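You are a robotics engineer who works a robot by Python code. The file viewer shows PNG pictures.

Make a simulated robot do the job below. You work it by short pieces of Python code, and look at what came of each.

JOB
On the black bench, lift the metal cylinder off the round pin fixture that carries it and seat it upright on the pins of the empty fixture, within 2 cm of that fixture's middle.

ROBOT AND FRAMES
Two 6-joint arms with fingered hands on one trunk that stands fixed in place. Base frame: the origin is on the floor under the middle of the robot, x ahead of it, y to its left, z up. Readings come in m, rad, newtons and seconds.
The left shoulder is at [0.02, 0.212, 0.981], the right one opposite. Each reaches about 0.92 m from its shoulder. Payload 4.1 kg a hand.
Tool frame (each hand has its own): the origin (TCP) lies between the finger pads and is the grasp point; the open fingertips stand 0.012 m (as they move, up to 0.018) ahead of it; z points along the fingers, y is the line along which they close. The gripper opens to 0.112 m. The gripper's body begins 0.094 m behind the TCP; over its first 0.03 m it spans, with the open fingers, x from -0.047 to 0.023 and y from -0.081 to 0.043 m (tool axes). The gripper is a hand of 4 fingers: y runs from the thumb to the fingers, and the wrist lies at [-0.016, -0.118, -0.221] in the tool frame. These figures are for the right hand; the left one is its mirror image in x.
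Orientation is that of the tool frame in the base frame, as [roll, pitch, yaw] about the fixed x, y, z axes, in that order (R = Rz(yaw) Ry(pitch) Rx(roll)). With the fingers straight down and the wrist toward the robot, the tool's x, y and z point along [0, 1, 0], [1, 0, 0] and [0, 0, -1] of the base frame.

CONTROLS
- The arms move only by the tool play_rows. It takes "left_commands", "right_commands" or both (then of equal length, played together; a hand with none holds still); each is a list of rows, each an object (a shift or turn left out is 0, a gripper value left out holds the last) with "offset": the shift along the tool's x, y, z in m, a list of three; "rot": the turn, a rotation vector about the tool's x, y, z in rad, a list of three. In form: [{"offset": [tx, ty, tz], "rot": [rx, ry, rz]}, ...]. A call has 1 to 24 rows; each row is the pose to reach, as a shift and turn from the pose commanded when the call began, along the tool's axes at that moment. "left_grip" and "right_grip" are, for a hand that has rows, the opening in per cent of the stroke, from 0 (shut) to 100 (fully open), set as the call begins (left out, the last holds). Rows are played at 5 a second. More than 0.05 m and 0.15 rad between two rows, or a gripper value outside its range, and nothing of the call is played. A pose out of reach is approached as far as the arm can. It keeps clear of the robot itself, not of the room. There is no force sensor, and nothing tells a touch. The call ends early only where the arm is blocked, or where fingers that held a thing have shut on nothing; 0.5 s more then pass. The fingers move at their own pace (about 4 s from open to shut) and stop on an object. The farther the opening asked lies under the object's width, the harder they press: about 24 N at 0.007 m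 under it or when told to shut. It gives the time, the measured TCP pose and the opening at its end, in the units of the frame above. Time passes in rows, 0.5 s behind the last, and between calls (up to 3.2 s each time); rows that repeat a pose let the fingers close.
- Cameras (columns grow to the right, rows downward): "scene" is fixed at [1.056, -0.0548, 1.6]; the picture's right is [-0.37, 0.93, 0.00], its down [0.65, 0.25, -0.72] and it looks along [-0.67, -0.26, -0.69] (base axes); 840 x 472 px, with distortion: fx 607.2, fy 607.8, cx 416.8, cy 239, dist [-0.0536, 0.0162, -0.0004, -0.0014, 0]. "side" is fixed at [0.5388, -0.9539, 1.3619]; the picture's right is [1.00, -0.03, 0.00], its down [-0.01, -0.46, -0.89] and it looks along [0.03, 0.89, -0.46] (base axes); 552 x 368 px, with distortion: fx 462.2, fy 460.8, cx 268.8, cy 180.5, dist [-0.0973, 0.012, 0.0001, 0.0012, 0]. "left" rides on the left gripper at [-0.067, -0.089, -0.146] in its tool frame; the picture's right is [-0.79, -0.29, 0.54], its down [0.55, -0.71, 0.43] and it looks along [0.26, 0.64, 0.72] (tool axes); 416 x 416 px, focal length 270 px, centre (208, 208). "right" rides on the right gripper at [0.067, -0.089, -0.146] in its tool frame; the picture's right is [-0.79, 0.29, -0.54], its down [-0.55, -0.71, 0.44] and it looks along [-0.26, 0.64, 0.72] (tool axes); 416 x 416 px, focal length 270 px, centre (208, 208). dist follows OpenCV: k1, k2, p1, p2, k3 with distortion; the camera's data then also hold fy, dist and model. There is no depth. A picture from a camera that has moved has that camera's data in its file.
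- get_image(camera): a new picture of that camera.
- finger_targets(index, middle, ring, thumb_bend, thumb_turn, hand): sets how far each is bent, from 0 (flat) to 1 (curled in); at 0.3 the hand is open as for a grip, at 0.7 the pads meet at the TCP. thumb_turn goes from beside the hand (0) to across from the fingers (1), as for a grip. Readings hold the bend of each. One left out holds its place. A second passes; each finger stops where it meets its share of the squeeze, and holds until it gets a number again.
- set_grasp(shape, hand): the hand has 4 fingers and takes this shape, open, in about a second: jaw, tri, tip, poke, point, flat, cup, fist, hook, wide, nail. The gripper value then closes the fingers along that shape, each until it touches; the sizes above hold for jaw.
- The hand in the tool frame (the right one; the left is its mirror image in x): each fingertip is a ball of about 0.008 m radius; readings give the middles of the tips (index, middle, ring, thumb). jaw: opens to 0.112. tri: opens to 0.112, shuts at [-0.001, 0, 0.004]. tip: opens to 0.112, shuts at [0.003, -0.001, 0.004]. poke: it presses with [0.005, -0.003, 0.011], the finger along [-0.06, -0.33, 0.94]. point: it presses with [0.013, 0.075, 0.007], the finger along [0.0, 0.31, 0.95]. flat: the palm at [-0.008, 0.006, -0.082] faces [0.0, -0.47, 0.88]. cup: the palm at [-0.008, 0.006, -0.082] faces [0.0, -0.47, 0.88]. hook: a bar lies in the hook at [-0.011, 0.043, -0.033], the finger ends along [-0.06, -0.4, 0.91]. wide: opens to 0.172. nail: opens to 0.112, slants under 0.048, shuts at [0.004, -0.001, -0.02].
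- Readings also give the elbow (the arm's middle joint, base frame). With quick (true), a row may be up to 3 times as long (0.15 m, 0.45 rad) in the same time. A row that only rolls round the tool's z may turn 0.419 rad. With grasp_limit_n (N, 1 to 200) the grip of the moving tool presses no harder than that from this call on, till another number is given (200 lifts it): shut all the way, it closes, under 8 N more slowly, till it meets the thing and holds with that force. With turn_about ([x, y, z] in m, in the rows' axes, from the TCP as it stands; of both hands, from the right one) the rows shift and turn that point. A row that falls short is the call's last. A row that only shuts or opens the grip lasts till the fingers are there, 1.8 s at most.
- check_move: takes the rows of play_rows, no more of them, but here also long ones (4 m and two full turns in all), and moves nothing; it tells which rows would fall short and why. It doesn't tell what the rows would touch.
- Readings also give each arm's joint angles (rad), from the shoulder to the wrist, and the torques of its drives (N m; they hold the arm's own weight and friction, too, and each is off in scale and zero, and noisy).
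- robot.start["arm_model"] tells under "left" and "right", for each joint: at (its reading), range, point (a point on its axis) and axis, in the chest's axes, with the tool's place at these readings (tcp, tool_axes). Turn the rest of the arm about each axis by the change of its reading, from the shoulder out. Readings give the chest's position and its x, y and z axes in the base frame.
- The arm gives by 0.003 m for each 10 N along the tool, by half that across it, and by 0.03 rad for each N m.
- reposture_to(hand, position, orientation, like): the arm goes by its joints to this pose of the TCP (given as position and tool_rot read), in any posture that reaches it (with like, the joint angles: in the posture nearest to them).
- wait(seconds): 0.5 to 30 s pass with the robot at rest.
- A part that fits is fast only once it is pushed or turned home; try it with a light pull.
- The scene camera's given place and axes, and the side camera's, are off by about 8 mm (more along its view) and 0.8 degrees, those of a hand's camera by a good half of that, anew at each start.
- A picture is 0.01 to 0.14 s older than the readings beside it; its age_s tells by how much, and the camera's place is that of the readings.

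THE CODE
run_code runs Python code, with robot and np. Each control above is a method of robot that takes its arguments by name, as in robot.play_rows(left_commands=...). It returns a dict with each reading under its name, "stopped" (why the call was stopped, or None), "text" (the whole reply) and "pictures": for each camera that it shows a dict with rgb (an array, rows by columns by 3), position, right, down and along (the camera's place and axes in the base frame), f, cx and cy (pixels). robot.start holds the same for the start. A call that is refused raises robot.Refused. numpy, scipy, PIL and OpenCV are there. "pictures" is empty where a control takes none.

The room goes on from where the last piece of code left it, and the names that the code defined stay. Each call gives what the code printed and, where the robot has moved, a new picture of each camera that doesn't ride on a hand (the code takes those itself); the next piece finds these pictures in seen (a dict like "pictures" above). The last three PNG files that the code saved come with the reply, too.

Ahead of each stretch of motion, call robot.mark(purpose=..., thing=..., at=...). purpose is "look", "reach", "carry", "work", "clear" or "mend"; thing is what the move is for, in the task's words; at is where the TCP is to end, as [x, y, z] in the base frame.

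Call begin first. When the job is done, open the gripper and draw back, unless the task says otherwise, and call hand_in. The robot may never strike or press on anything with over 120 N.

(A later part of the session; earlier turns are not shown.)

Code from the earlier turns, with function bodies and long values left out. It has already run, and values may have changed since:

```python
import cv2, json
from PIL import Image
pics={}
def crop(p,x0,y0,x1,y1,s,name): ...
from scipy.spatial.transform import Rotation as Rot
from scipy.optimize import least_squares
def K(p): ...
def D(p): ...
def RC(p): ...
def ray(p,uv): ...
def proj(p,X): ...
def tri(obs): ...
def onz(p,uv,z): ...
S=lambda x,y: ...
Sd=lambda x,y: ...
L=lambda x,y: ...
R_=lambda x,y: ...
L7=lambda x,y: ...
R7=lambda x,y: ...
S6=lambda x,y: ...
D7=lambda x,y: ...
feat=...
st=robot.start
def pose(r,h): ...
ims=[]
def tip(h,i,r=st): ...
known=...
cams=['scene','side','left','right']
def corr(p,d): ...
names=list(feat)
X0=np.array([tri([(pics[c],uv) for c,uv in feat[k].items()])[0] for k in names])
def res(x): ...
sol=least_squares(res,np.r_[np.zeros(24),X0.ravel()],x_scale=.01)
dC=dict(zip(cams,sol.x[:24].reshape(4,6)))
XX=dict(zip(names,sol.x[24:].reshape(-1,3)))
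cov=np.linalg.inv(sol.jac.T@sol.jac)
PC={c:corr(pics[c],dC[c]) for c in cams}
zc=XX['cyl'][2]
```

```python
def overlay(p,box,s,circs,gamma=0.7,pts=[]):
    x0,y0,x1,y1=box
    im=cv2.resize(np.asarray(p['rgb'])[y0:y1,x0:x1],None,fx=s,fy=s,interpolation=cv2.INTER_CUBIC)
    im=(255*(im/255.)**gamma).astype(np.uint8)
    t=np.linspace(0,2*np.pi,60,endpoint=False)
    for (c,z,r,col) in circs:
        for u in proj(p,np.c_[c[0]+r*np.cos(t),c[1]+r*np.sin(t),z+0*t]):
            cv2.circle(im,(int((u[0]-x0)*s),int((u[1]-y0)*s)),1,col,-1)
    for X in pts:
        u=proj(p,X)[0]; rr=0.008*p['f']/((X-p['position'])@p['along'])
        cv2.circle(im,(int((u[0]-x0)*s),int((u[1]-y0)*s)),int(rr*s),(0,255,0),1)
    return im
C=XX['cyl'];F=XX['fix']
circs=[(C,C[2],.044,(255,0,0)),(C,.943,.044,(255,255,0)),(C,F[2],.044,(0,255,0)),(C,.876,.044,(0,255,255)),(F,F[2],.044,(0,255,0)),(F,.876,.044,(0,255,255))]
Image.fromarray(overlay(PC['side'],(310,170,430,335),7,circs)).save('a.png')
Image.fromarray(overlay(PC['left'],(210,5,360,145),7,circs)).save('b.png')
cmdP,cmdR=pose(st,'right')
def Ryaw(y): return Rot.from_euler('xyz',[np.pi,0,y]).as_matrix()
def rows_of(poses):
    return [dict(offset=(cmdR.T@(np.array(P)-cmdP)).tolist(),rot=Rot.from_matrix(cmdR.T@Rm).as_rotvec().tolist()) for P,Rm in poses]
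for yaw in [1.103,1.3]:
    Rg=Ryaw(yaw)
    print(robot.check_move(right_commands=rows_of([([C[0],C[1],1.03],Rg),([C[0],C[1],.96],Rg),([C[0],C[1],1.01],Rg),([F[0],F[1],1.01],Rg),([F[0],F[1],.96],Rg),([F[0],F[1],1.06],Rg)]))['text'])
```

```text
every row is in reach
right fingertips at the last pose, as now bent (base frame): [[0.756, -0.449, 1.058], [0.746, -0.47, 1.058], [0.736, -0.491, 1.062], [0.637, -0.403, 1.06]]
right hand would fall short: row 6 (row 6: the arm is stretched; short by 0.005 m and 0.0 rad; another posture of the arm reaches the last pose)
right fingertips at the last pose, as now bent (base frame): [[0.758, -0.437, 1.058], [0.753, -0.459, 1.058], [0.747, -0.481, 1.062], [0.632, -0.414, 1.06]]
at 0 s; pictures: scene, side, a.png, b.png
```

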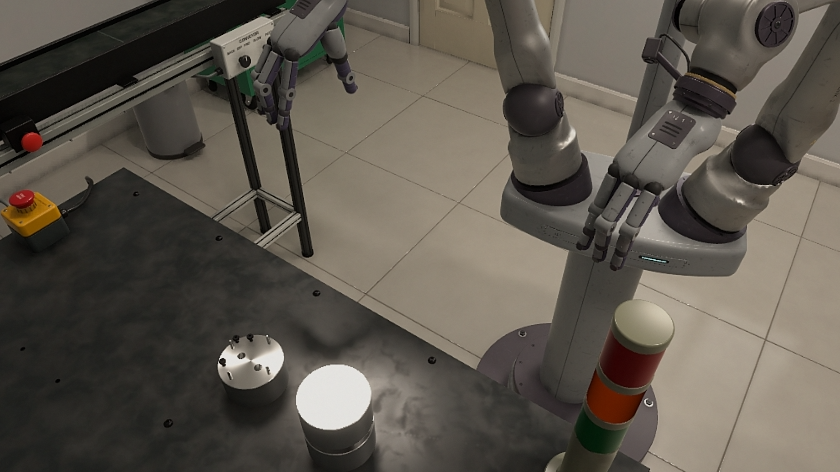

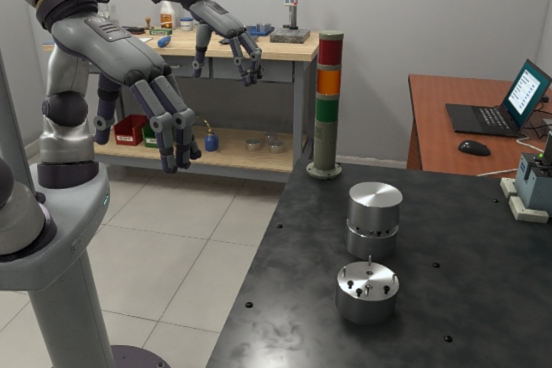

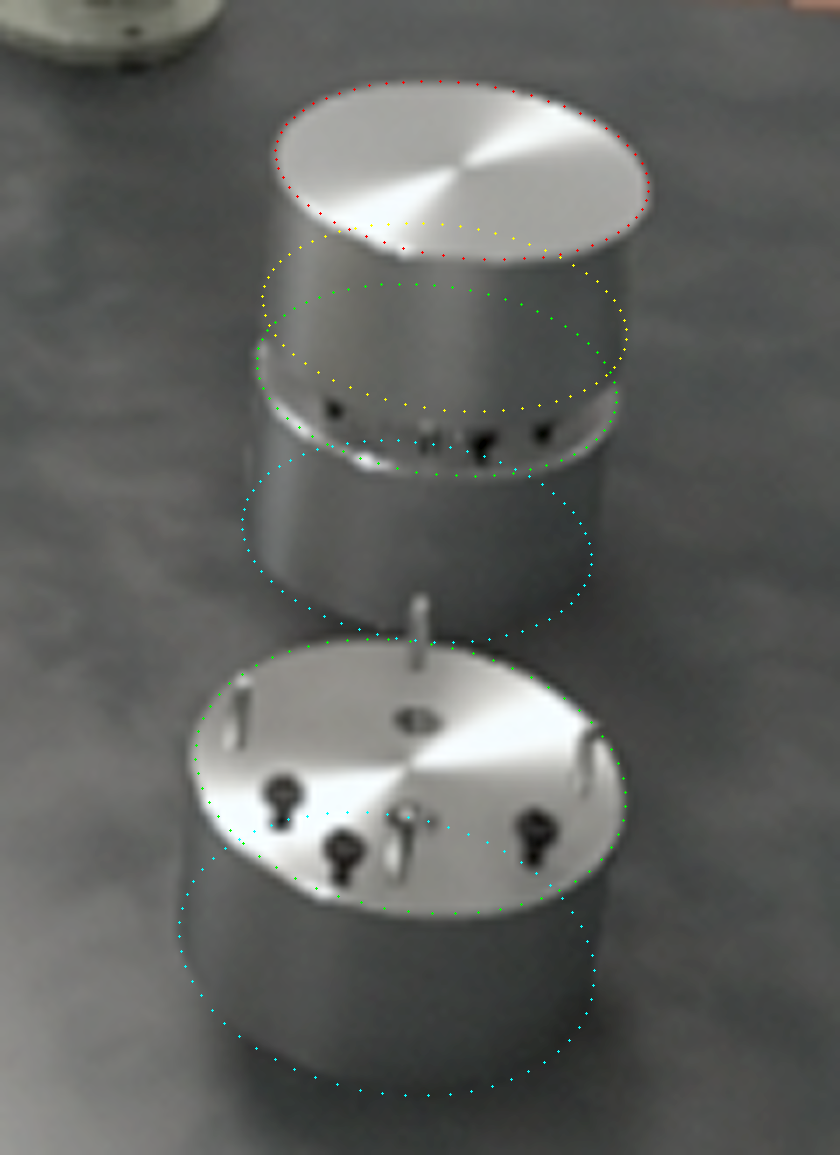

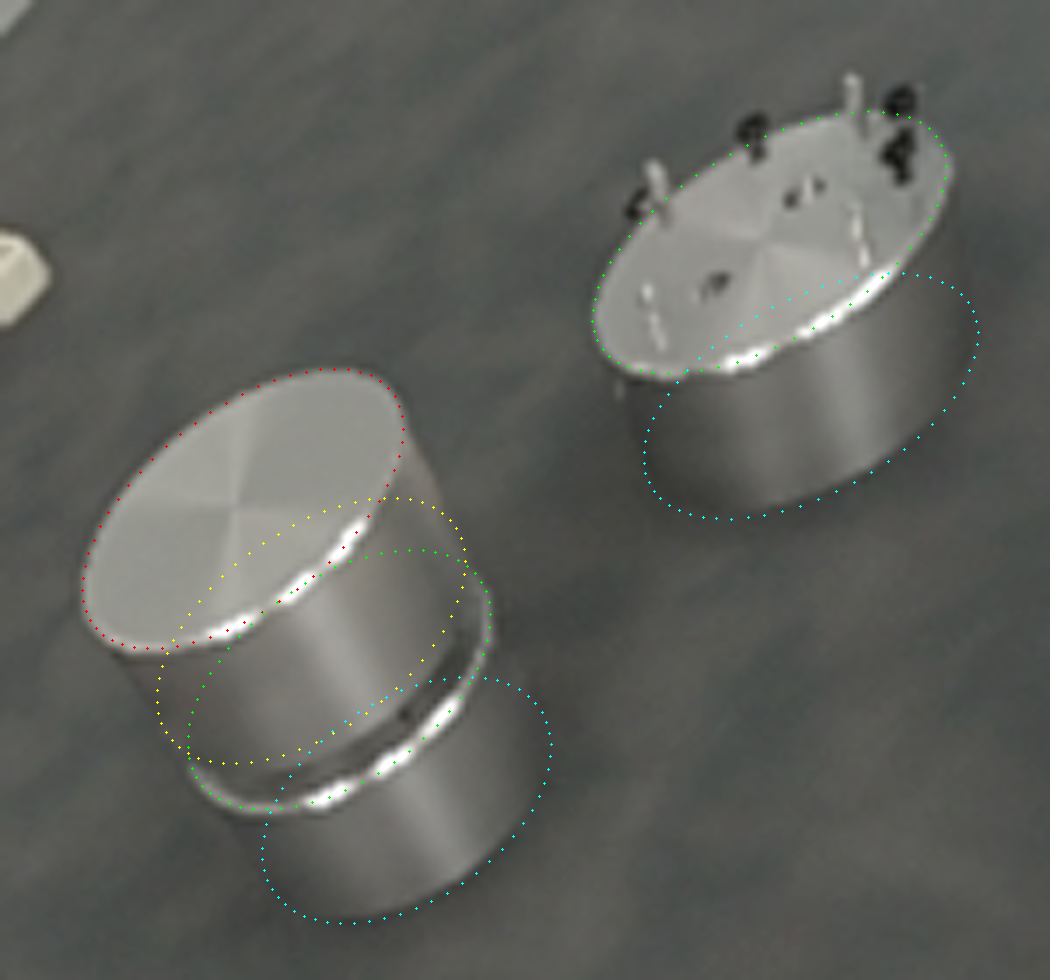

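```python
am=st['arm_model']['right']; chest=np.array(st['chest position'])
def fk(q,frames=False):
    Rm=np.eye(3);t=np.zeros(3);fr=[]
    for i in range(7):
        a=np.array(am['axis'][i]);p=np.array(am['point'][i])
        fr.append((Rm@p+t+chest,Rm@a))
        if np.linalg.norm(a)<.5: continue
        Ri=Rot.from_rotvec(a/np.linalg.norm(a)*(q[i]-am['at'][i])).as_matrix()
        t=t+Rm@(p-Ri@p);Rm=Rm@Ri
    out=(Rm@np.array(am['tcp'])+t+chest,Rm@np.array(am['tool_axes']).T)
    return out+(fr,) if frames else out
def ik(P,Rm,q0):
    def f(x):
        p,r=fk(np.insert(x,2,0));return np.r_[p-P,.3*Rot.from_matrix(r@Rm.T).as_rotvec()]
    rg=np.delete(np.array(am['range']),2,0)
    s=least_squares(f,np.delete(q0,2),bounds=(rg[:,0],rg[:,1]));return np.insert(s.x,2,0),np.linalg.norm(s.fun)
for yaw in [0.3,0.5,0.7,0.9,1.1,1.3]:
    q=np.array(am['at'])
    print('yaw',yaw)
    for P in [[C[0],C[1],1.02],[C[0],C[1],.962],[F[0],F[1],1.02],[F[0],F[1],.962]]:
        q1,e=ik(np.array(P),Ryaw(yaw),q);print('  ',np.round(q1,2),round(e,4))
```

```text
yaw 0.3
   [-0.24  1.14  0.    0.41 -1.    1.54  1.45] 0.0315
   [-0.21  1.21  0.    0.41 -1.    1.51  1.49] 0.0168
   [-0.03  1.04  0.    0.4  -0.97  1.47  1.25] 0.011
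   [ 0.    1.01  0.    0.67 -0.99  1.33  1.41] 0.0
yaw 0.5
   [-0.23  1.12  0.    0.4  -0.97  1.46  1.27] 0.0167
   [-0.2   1.2   0.    0.4  -0.96  1.42  1.31] 0.0016
   [-0.02  0.97  0.    0.54 -0.92  1.33  1.11] 0.0
   [ 0.02  0.87  0.    0.93 -1.01  1.13  1.35] 0.0
yaw 0.7
   [-0.22  1.11  0.    0.4  -0.91  1.38  1.07] 0.0043
   [-0.18  0.99  0.    0.83 -0.98  1.16  1.32] 0.0
   [ 0.01  0.83  0.    0.8  -0.89  1.13  1.03] 0.0
   [ 0.05  0.8   0.    1.06 -0.99  0.96  1.21] 0.0
yaw 0.9
   [-0.2   0.96  0.    0.68 -0.87  1.18  0.99] 0.0
   [-0.16  0.91  0.    0.99 -0.97  0.99  1.19] 0.0
   [ 0.03  0.77  0.    0.89 -0.81  1.    0.83] 0.0
   [ 0.08  0.75  0.    1.13 -0.93  0.82  1.01] 0.0
yaw 1.1
   [-0.17  0.88  0.    0.81 -0.8   1.03  0.81] 0.0
   [-0.13  0.86  0.    1.07 -0.92  0.85  0.99] 0.0
   [ 0.06  0.74  0.    0.89 -0.68  0.92  0.56] 0.0
   [ 0.1   0.73  0.    1.13 -0.79  0.73  0.72] 0.0
yaw 1.3
   [-0.15  0.85  0.    0.82 -0.67  0.95  0.55] 0.0
   [-0.11  0.83  0.    1.07 -0.79  0.75  0.72] 0.0
   [ 0.09  0.75  0.    0.81 -0.49  0.91  0.24] 0.0
   [ 0.13  0.73  0.    1.06 -0.57  0.7   0.35] 0.0
at 0 s; pictures: none, as the robot has not moved
```

```python
Rg=Ryaw(1.103)
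def ease(n):
    t=np.arange(1,n+1)/n; return t*t*(3-2*t)
def bez(pts,n):
    from math import comb
    pts=np.array(pts,float);m=len(pts)-1;t=np.linspace(0,1,400)[:,None]
    B=sum(comb(m,i)*(1-t)**(m-i)*t**i*pts[i] for i in range(m+1))
    s=np.r_[0,np.cumsum(np.linalg.norm(np.diff(B,axis=0),axis=1))]
    return np.array([np.interp(ease(n)*s[-1],s,B[:,k]) for k in range(3)]).T
def play(poses,**kw):
    global cmdP,cmdR,last
    r=robot.play_rows(right_commands=rows_of(poses),**kw)
    cmdP,cmdR=np.array(poses[-1][0],float),poses[-1][1]; last=r
    print('stopped',r['stopped']);print({k:v for k,v in r.items() if k.startswith('right') or k=='clock'})
    return r
G=np.array([C[0],C[1],0])+0.004*Rg[:,0]
pre=np.array([G[0],G[1],1.015])
path=[(P,Rg) for P in bez([cmdP,[G[0]-.012,G[1]-.006,1.075],pre],16)]
ck=robot.check_move(right_commands=rows_of(path));print(ck['text'])
if ck['text'].startswith('every row'):
    robot.mark(purpose='reach',thing='metal cylinder',at=[float(G[0]),float(G[1]),0.964])
    r=play(path,right_grip=100)
    p1=robot.get_image(camera='right')['pictures']['right'];r1=r
    Image.fromarray(overlay(corr(p1,dC['right']),(0,0,416,416),3,circs,pts=[tip('right',i,r) for i in range(4)])).save('a.png')
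```

```text
every row is in reach
right fingertips at the last pose, as now bent (base frame): [[0.795, -0.296, 1.013], [0.786, -0.317, 1.013], [0.775, -0.337, 1.017], [0.676, -0.249, 1.014]]
stopped None
{'clock': 3.7, 'right_position': [0.7335, -0.2798, 1.0173], 'right_tool_rot': [-3.141, -0.001, 1.103], 'right_finger_gap': 0.1117, 'right_shape': 'jaw', 'right_bend': [0.3, 0.3, 0.3, 0.3, 0.97], 'right_fingertips': [[0.0121, 0.0636, 0.0041], [-0.011, 0.0641, 0.0043], [-0.0333, 0.064, -0.0002], [-0.0004, -0.064, 0.0018]], 'right_joint angles': [-0.175, 0.899, 0.0, 0.785, -0.792, 1.035, 0.803], 'right_joint torques': [-9.68, -21.36, 1.06, -5.05, -1.39, -0.77, -0.03], 'right_elbow': [0.3288, -0.2303, 1.1889], "right joints allow a turn about the tool's z of": [0.175, -0.524]}
at 4 s; pictures: scene, side, a.png
```

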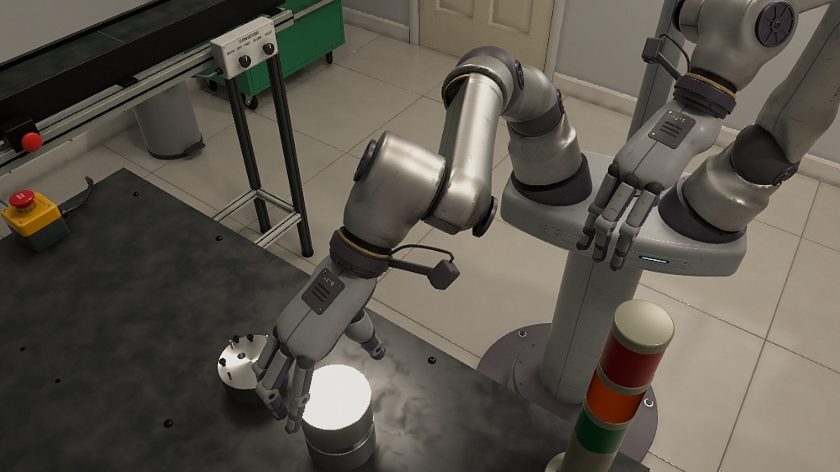

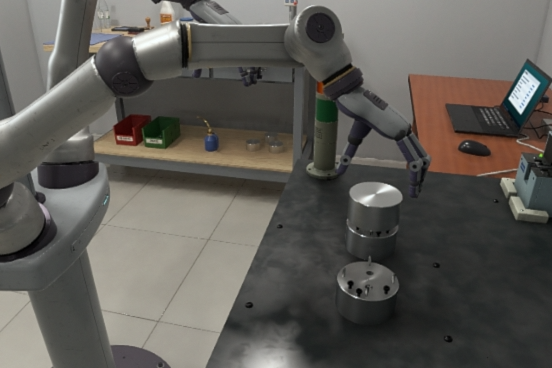

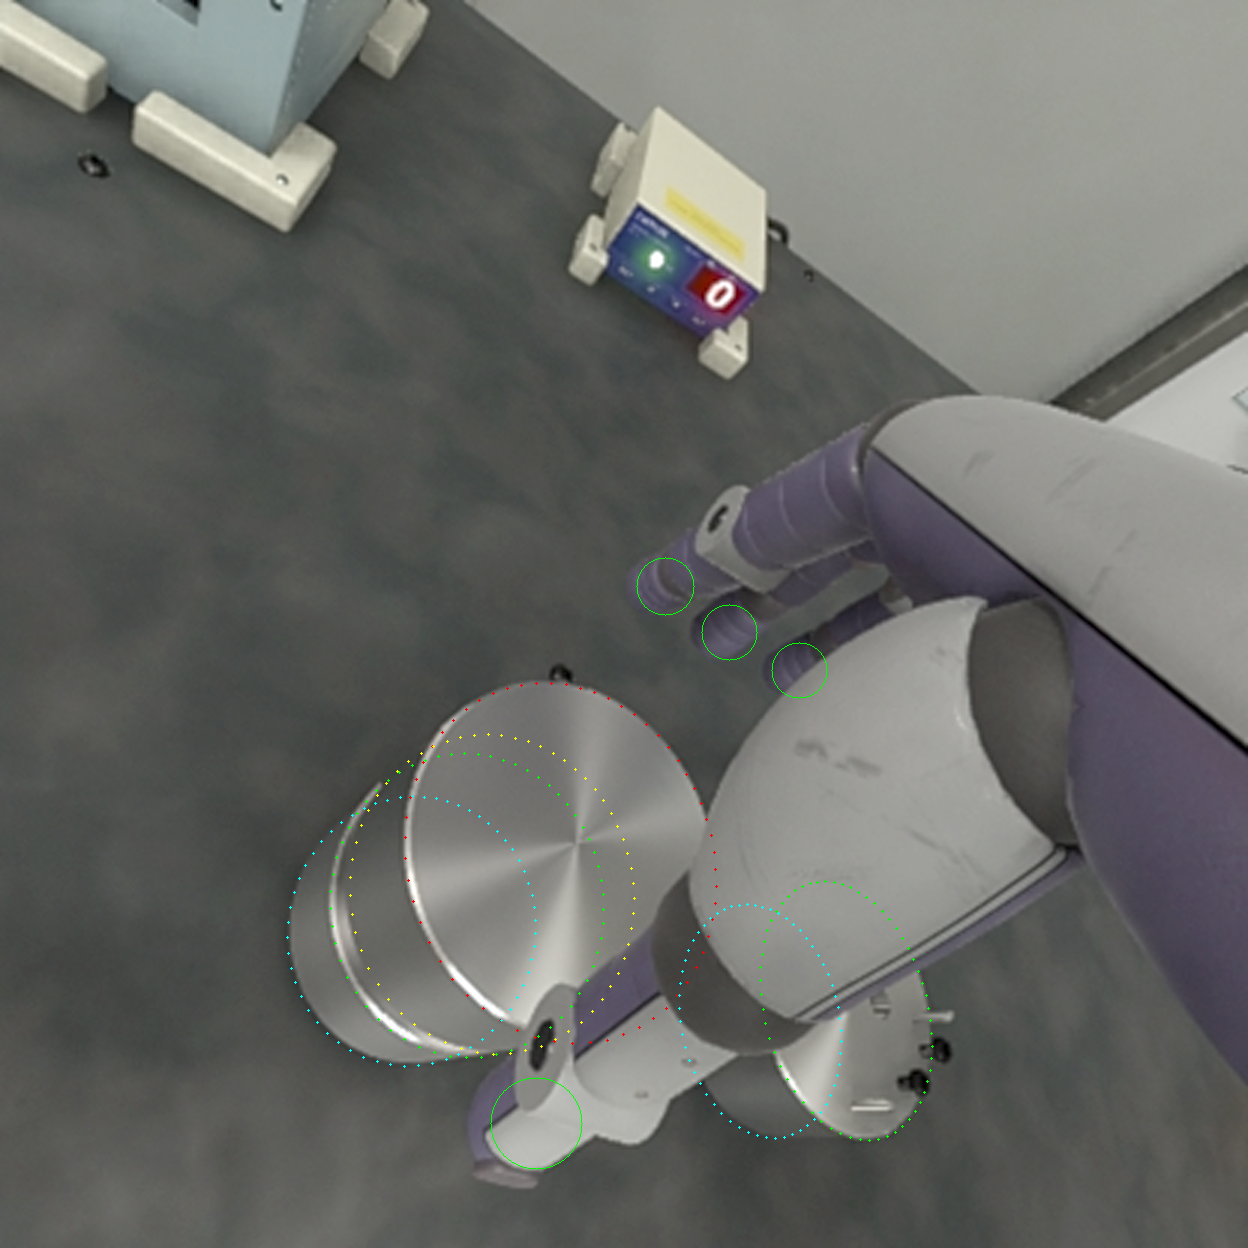

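```python
cmdP=np.array(r1['right_position'])
grasp=np.array([G[0],G[1],0.964])
robot.mark(purpose='reach',thing='metal cylinder',at=grasp.tolist())
play([(P,Rg) for P in bez([cmdP,grasp],6)])
r2=play([(grasp,Rg)],right_grip=0)
p2=robot.get_image(camera='right')['pictures']['right']
Image.fromarray(overlay(corr(p2,dC['right']),(0,0,416,416),3,circs,pts=[tip('right',i,r2) for i in range(4)])).save('a.png')
ps=robot.get_image(camera='side')['pictures']['side']
Image.fromarray(overlay(corr(ps,dC['side']),(310,130,450,335),6,circs[:1])).save('b.png')
```

```text
stopped None
{'clock': 5.2, 'right_position': [0.7339, -0.276, 0.9633], 'right_tool_rot': [-3.141, -0.001, 1.103], 'right_finger_gap': 0.1117, 'right_shape': 'jaw', 'right_bend': [0.3, 0.3, 0.3, 0.3, 0.97], 'right_fingertips': [[0.0121, 0.0636, 0.0041], [-0.011, 0.0641, 0.0043], [-0.0333, 0.064, -0.0002], [-0.0004, -0.064, 0.0018]], 'right_joint angles': [-0.141, 0.871, 0.0, 1.035, -0.904, 0.866, 0.981], 'right_joint torques': [-9.45, -22.49, 1.15, -5.39, -1.33, -0.63, -0.03], 'right_elbow': [0.3247, -0.2429, 1.1946], "right joints allow a turn about the tool's z of": [0.524, -0.873]}
stopped None
{'clock': 7.1, 'right_position': [0.7328, -0.275, 0.9622], 'right_tool_rot': [-3.139, -0.001, 1.105], 'right_finger_gap': 0.0791, 'right_shape': 'jaw', 'right_bend': [0.41, 0.39, 0.44, 0.44, 0.99], 'right_fingertips': [[0.0101, 0.0466, 0.006], [-0.0107, 0.0505, 0.0042], [-0.0316, 0.0449, -0.0005], [-0.0003, -0.0472, 0.0037]], 'right_joint angles': [-0.141, 0.871, 0.0, 1.037, -0.902, 0.864, 0.979], 'right_joint torques': [-9.26, -21.69, 1.03, -5.79, -1.24, -0.5, -0.06], 'right_elbow': [0.3247, -0.2429, 1.1946], "right joints allow a turn about the tool's z of": [0.524, -0.873]}
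at 7 s; pictures: scene, side, a.png, b.png
```

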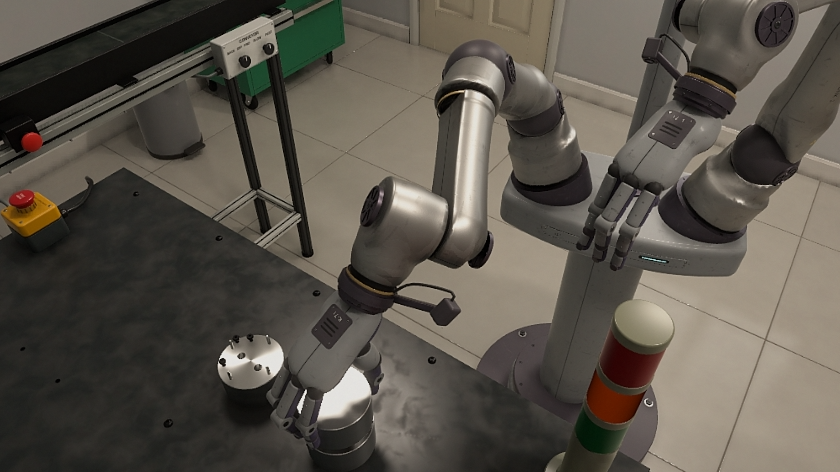

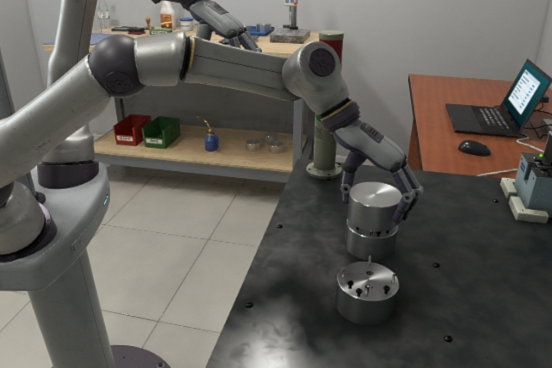

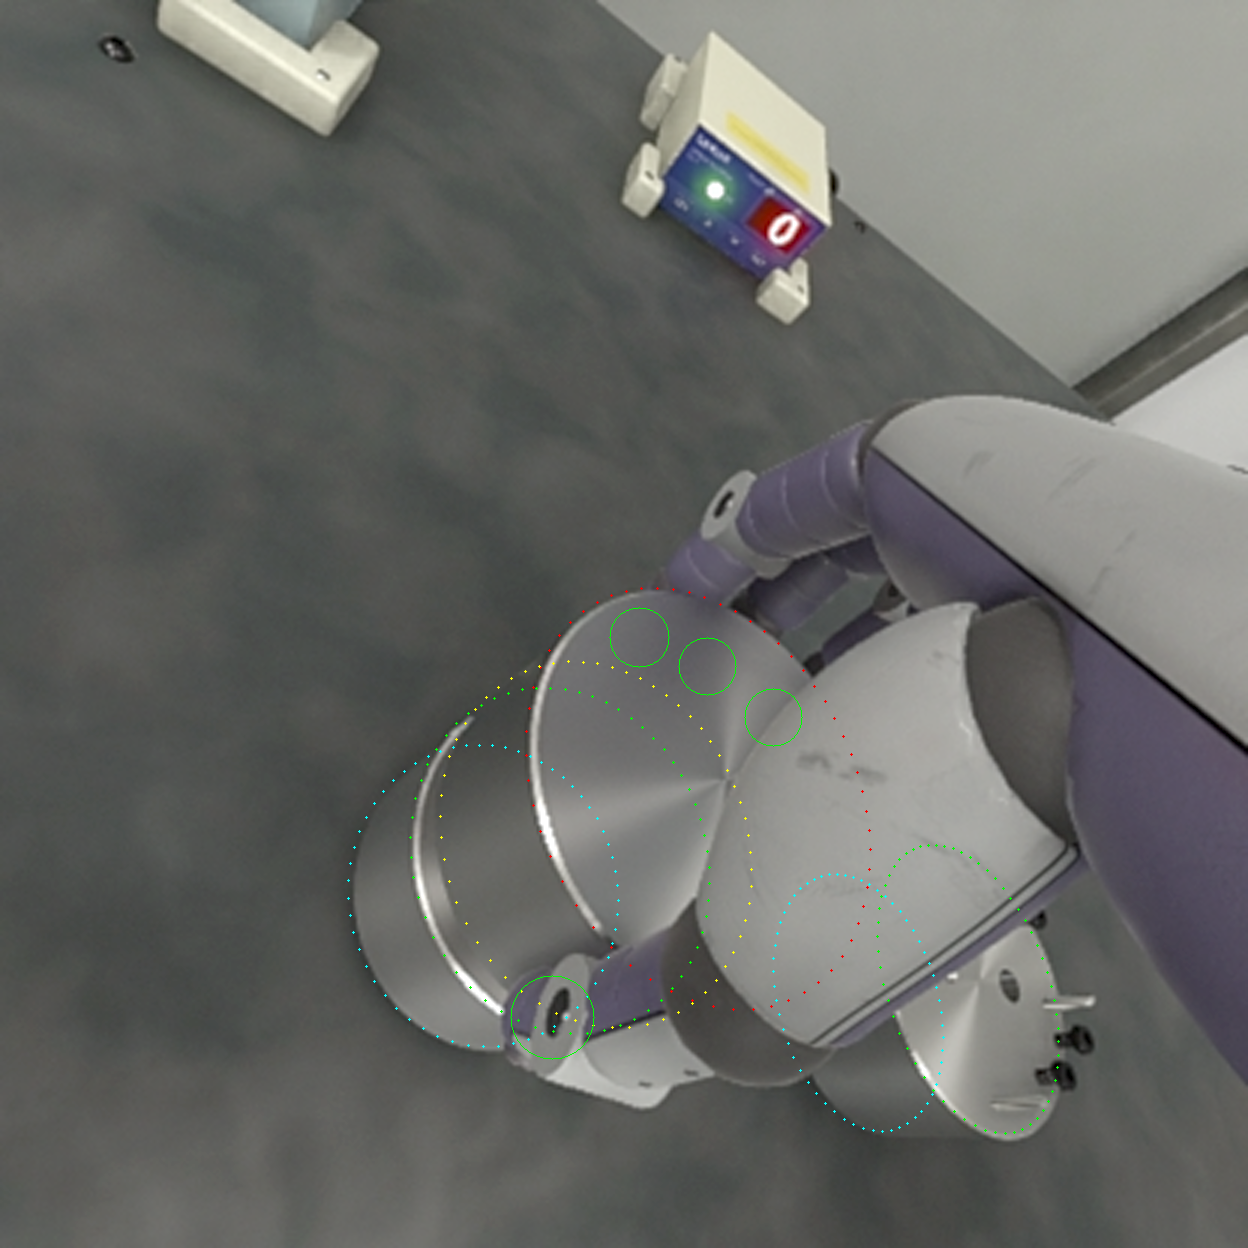

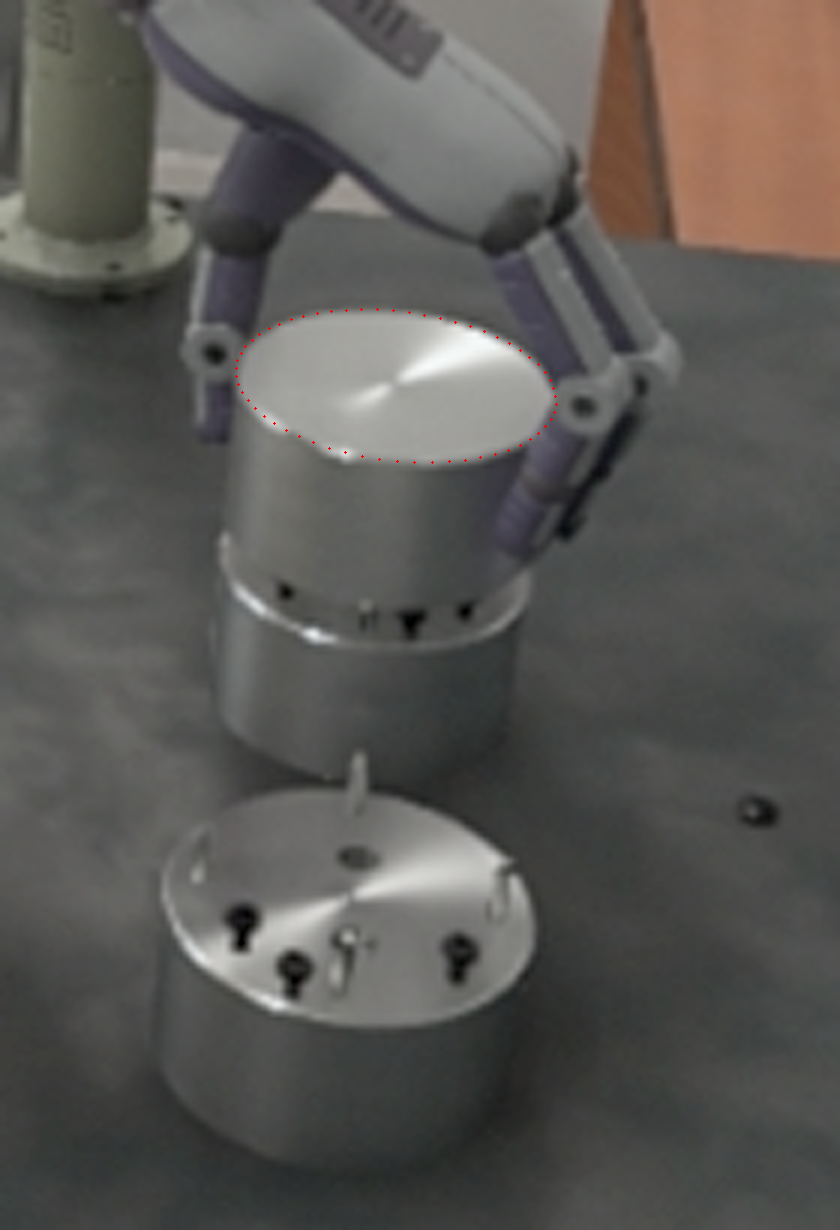

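```python
dCF=np.r_[(F-C)[:2],0]
place=grasp+dCF+[0,0,0.004]
robot.mark(purpose='carry',thing='metal cylinder',at=place.tolist())
r3=play([(P,Rg) for P in bez([cmdP,cmdP+[0,0,0.04]],6)])
def cyl_now(r):
    P2,R2=pose(r2,'right');P,Rm=pose(r,'right');return P+Rm@R2.T@(C-P2)
def views(r,Cn=None):
    if Cn is None: Cn=cyl_now(r)
    print('expected top',Cn)
    cc=[(Cn,Cn[2],.044,(255,0,0)),(Cn,Cn[2]-.046,.044,(255,255,0)),(F,F[2],.044,(0,255,0))]
    out={c:corr(robot.get_image(camera=c)['pictures'][c],dC[c]) for c in cams}
    Image.fromarray(overlay(out['right'],(66,116,366,416),4,cc)).save('a.png')
    Image.fromarray(overlay(out['side'],(310,130,450,335),6,cc)).save('b.png')
    Image.fromarray(overlay(out['left'],(200,0,360,145),7,cc)).save('c.png')
    return out
v3=views(r3)
```

```text
stopped None
{'clock': 8.7, 'right_position': [0.7339, -0.2757, 1.0014], 'right_tool_rot': [-3.139, -0.002, 1.103], 'right_finger_gap': 0.078, 'right_shape': 'jaw', 'right_bend': [0.41, 0.39, 0.44, 0.45, 0.99], 'right_fingertips': [[0.0101, 0.0466, 0.006], [-0.0107, 0.0505, 0.0042], [-0.0317, 0.0441, -0.0002], [0.0006, -0.047, 0.0031]], 'right_joint angles': [-0.169, 0.885, 0.0, 0.869, -0.82, 0.984, 0.857], 'right_joint torques': [-12.21, -26.66, 1.1, -7.64, -2.35, -1.27, 0.02], 'right_elbow': [0.3294, -0.2324, 1.1942], "right joints allow a turn about the tool's z of": [0.349, -0.698]}
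expected top [ 0.7332 -0.2823  1.0234]
at 9 s; pictures: scene, side, a.png, b.png, c.png
```

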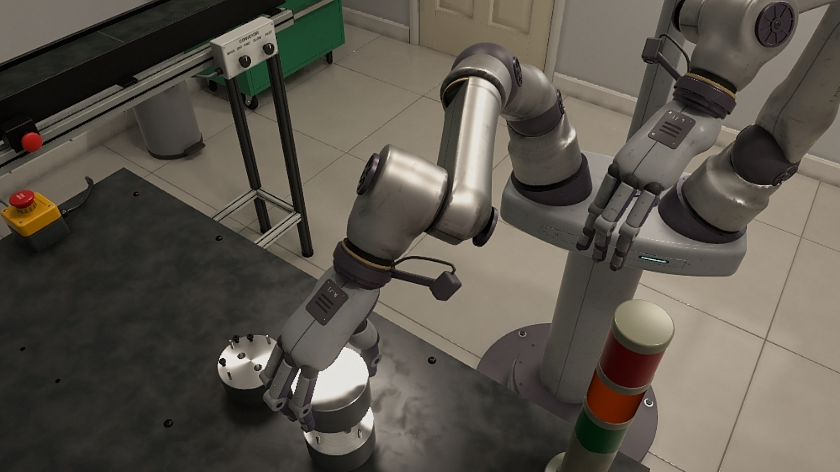

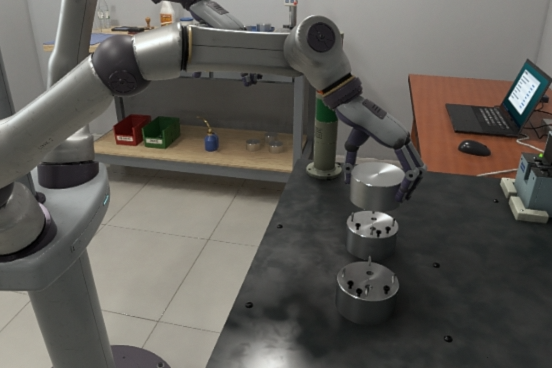

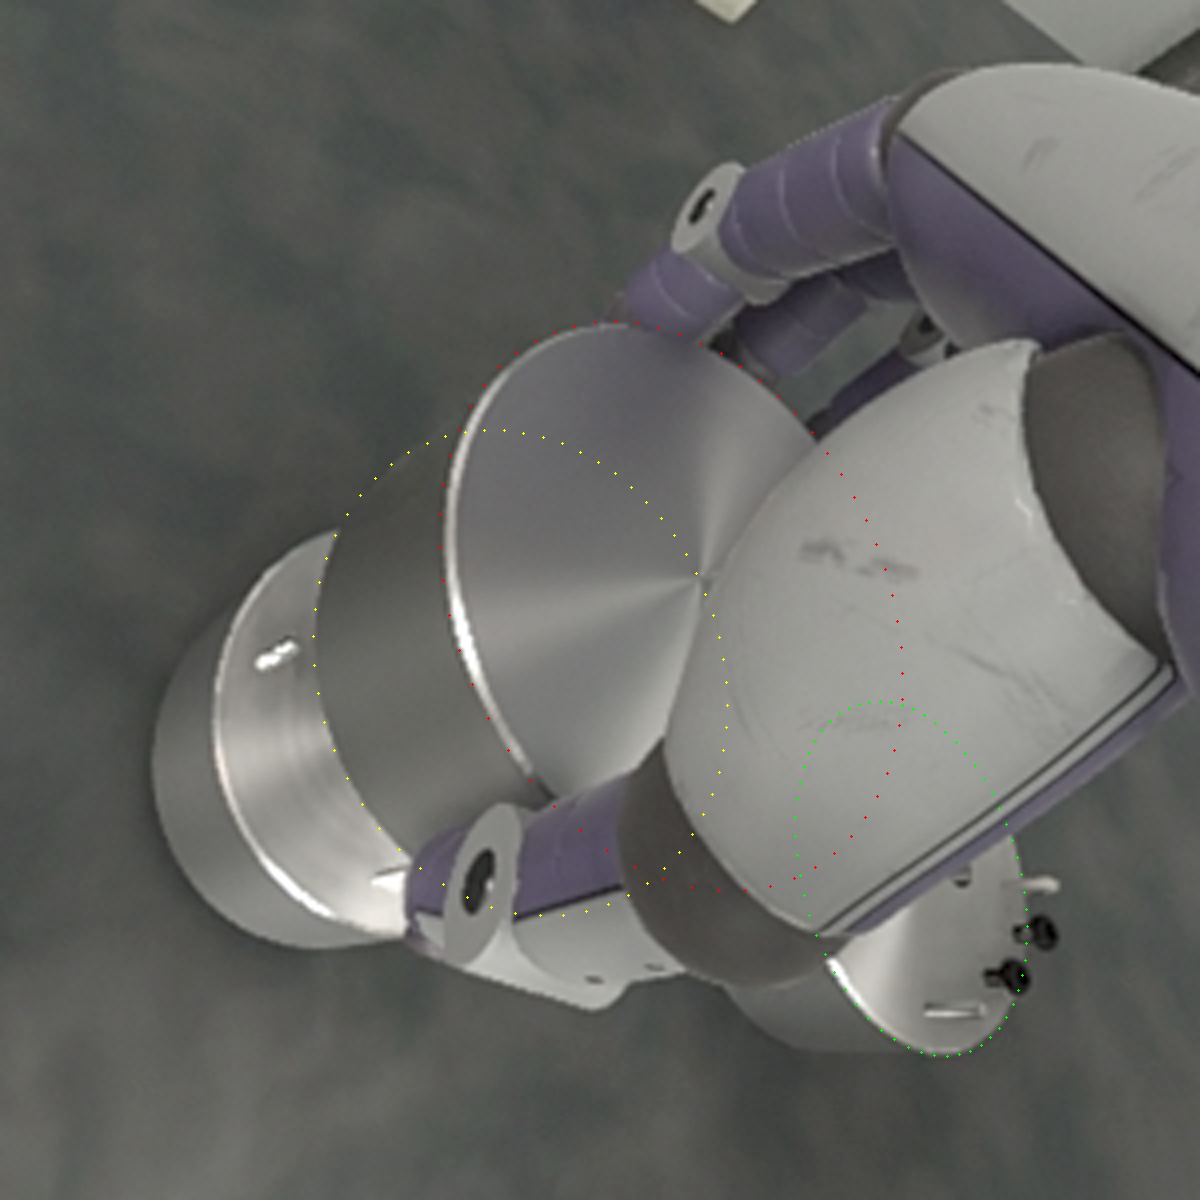

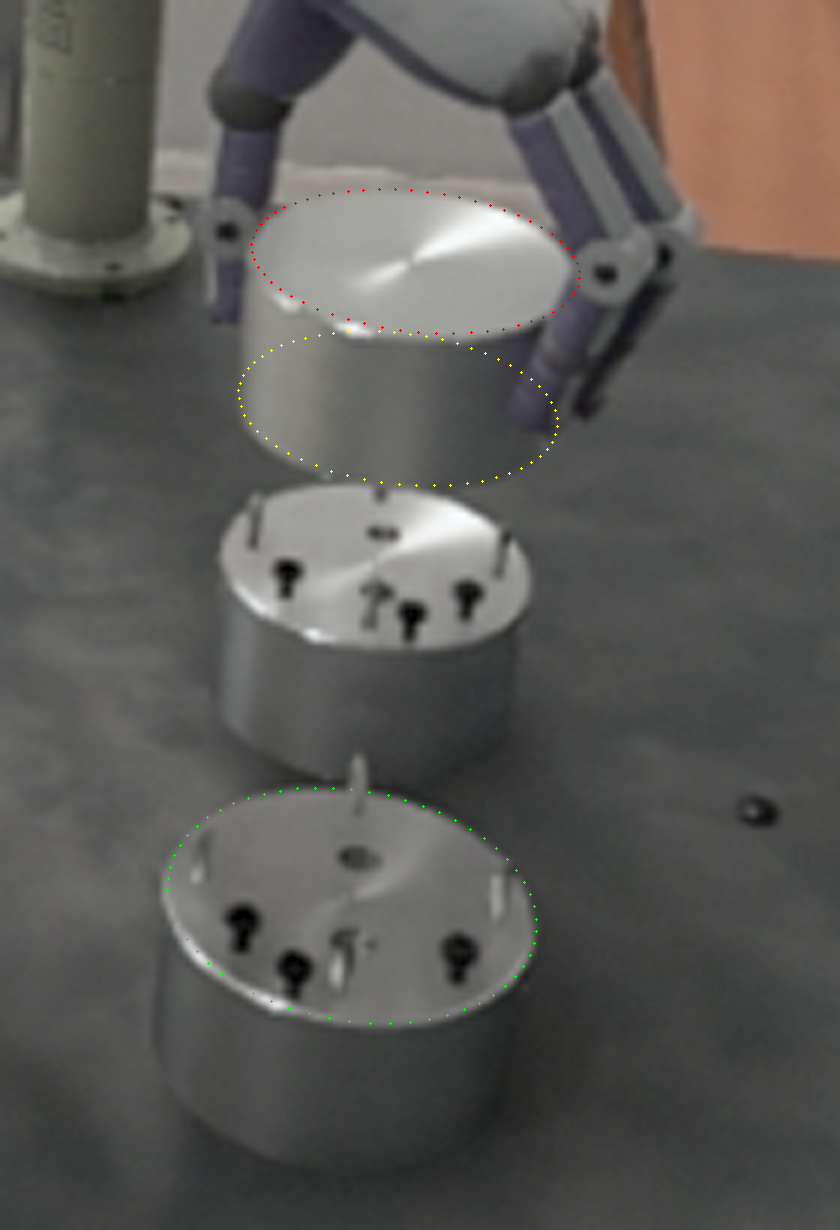

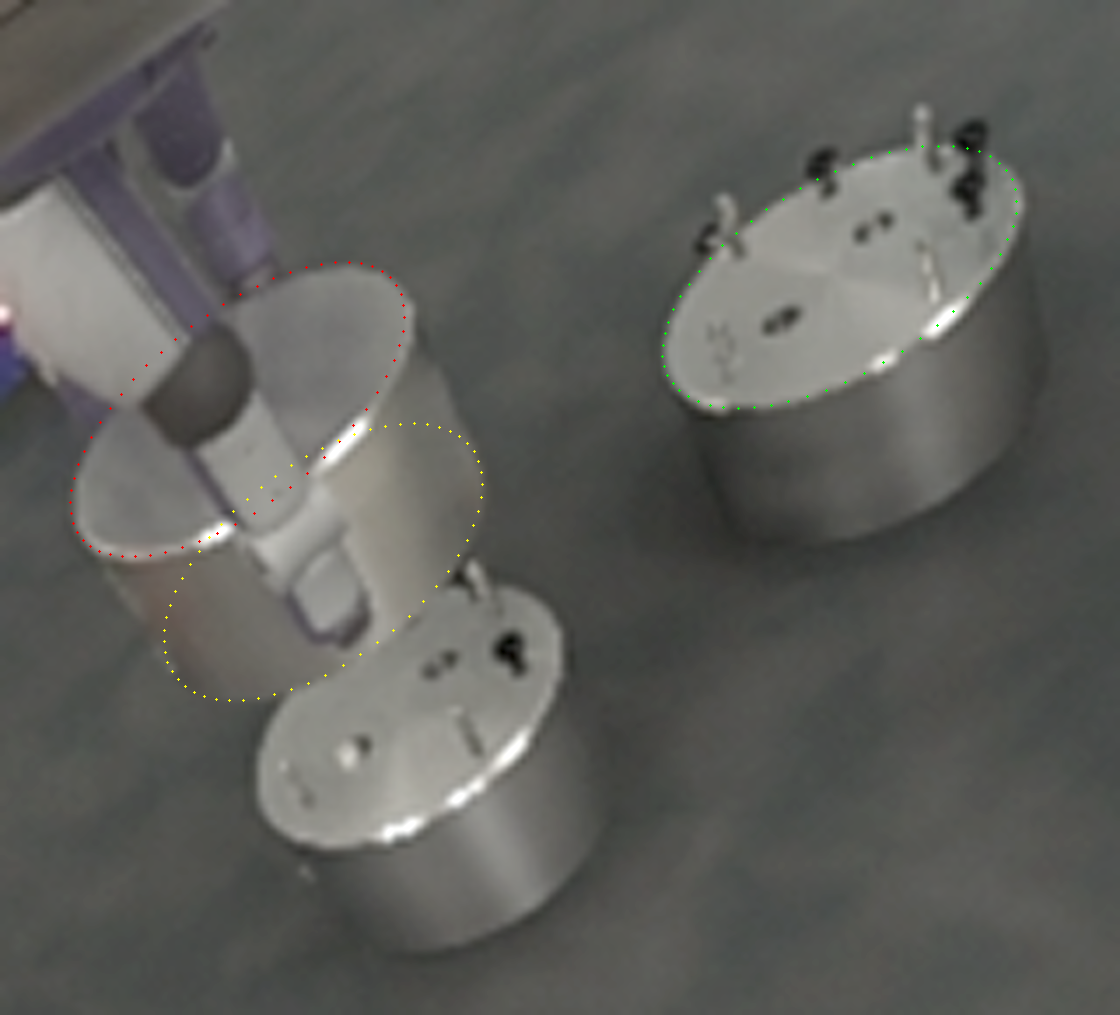

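```python
Cn=cyl_now(r3)+[-0.0007,-0.0007,0]
d=np.r_[(F-Cn)[:2],0]
a=cmdP.copy(); place=a+d+[0,0,-0.0355]
pts=bez([a,a+0.6*d+[0,0,.008],a+d+[0,0,.008],a+d+[0,0,.002],a+d+[0,0,-.005],place],18)
print(np.round(pts-place,4))
path=[(P,Rg) for P in pts]
ck=robot.check_move(right_commands=rows_of(path));print(ck['text'])
if ck['text'].startswith('every row'):
    robot.mark(purpose='carry',thing='metal cylinder',at=place.tolist())
    r4=play(path)
    v4=views(r4)
```

```text
[[0.0379 0.1468 0.0356]
 [0.0367 0.1422 0.036 ]
 [0.0349 0.1352 0.0366]
 [0.0325 0.1259 0.0374]
 [0.0296 0.1148 0.0382]
 [0.0264 0.1022 0.039 ]
 [0.0229 0.0885 0.0398]
 [0.0191 0.074  0.0404]
 [0.0153 0.0592 0.0408]
 [0.0115 0.0444 0.0409]
 [0.0077 0.0299 0.0403]
 [0.0042 0.0163 0.0386]
 [0.0012 0.0048 0.0336]
 [0.0001 0.0005 0.0233]
 [0.     0.     0.0137]
 [0.     0.     0.0063]
 [0.     0.     0.0016]
 [0.     0.     0.    ]]
every row is in reach
right fingertips at the last pose, as now bent (base frame): [[0.742, -0.437, 0.963], [0.736, -0.457, 0.964], [0.721, -0.473, 0.968], [0.654, -0.403, 0.965]]
stopped None
{'clock': 12.8, 'right_position': [0.6965, -0.4266, 0.9689], 'right_tool_rot': [-3.139, -0.002, 1.103], 'right_finger_gap': 0.0772, 'right_shape': 'jaw', 'right_bend': [0.42, 0.39, 0.44, 0.45, 0.99], 'right_fingertips': [[0.0101, 0.0472, 0.0042], [-0.0107, 0.0505, 0.0042], [-0.032, 0.0452, 0.0008], [-0.0003, -0.0466, 0.003]], 'right_joint angles': [0.084, 0.735, 0.0, 1.094, -0.778, 0.754, 0.705], 'right_joint torques': [-11.22, -25.51, 1.1, -7.92, -1.91, -1.47, -0.02], 'right_elbow': [0.2977, -0.3223, 1.209], "right joints allow a turn about the tool's z of": [0.698, -0.698]}
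expected top [ 0.6958 -0.4332  0.9909]
at 13 s; pictures: scene, side, a.png, b.png, c.png
```

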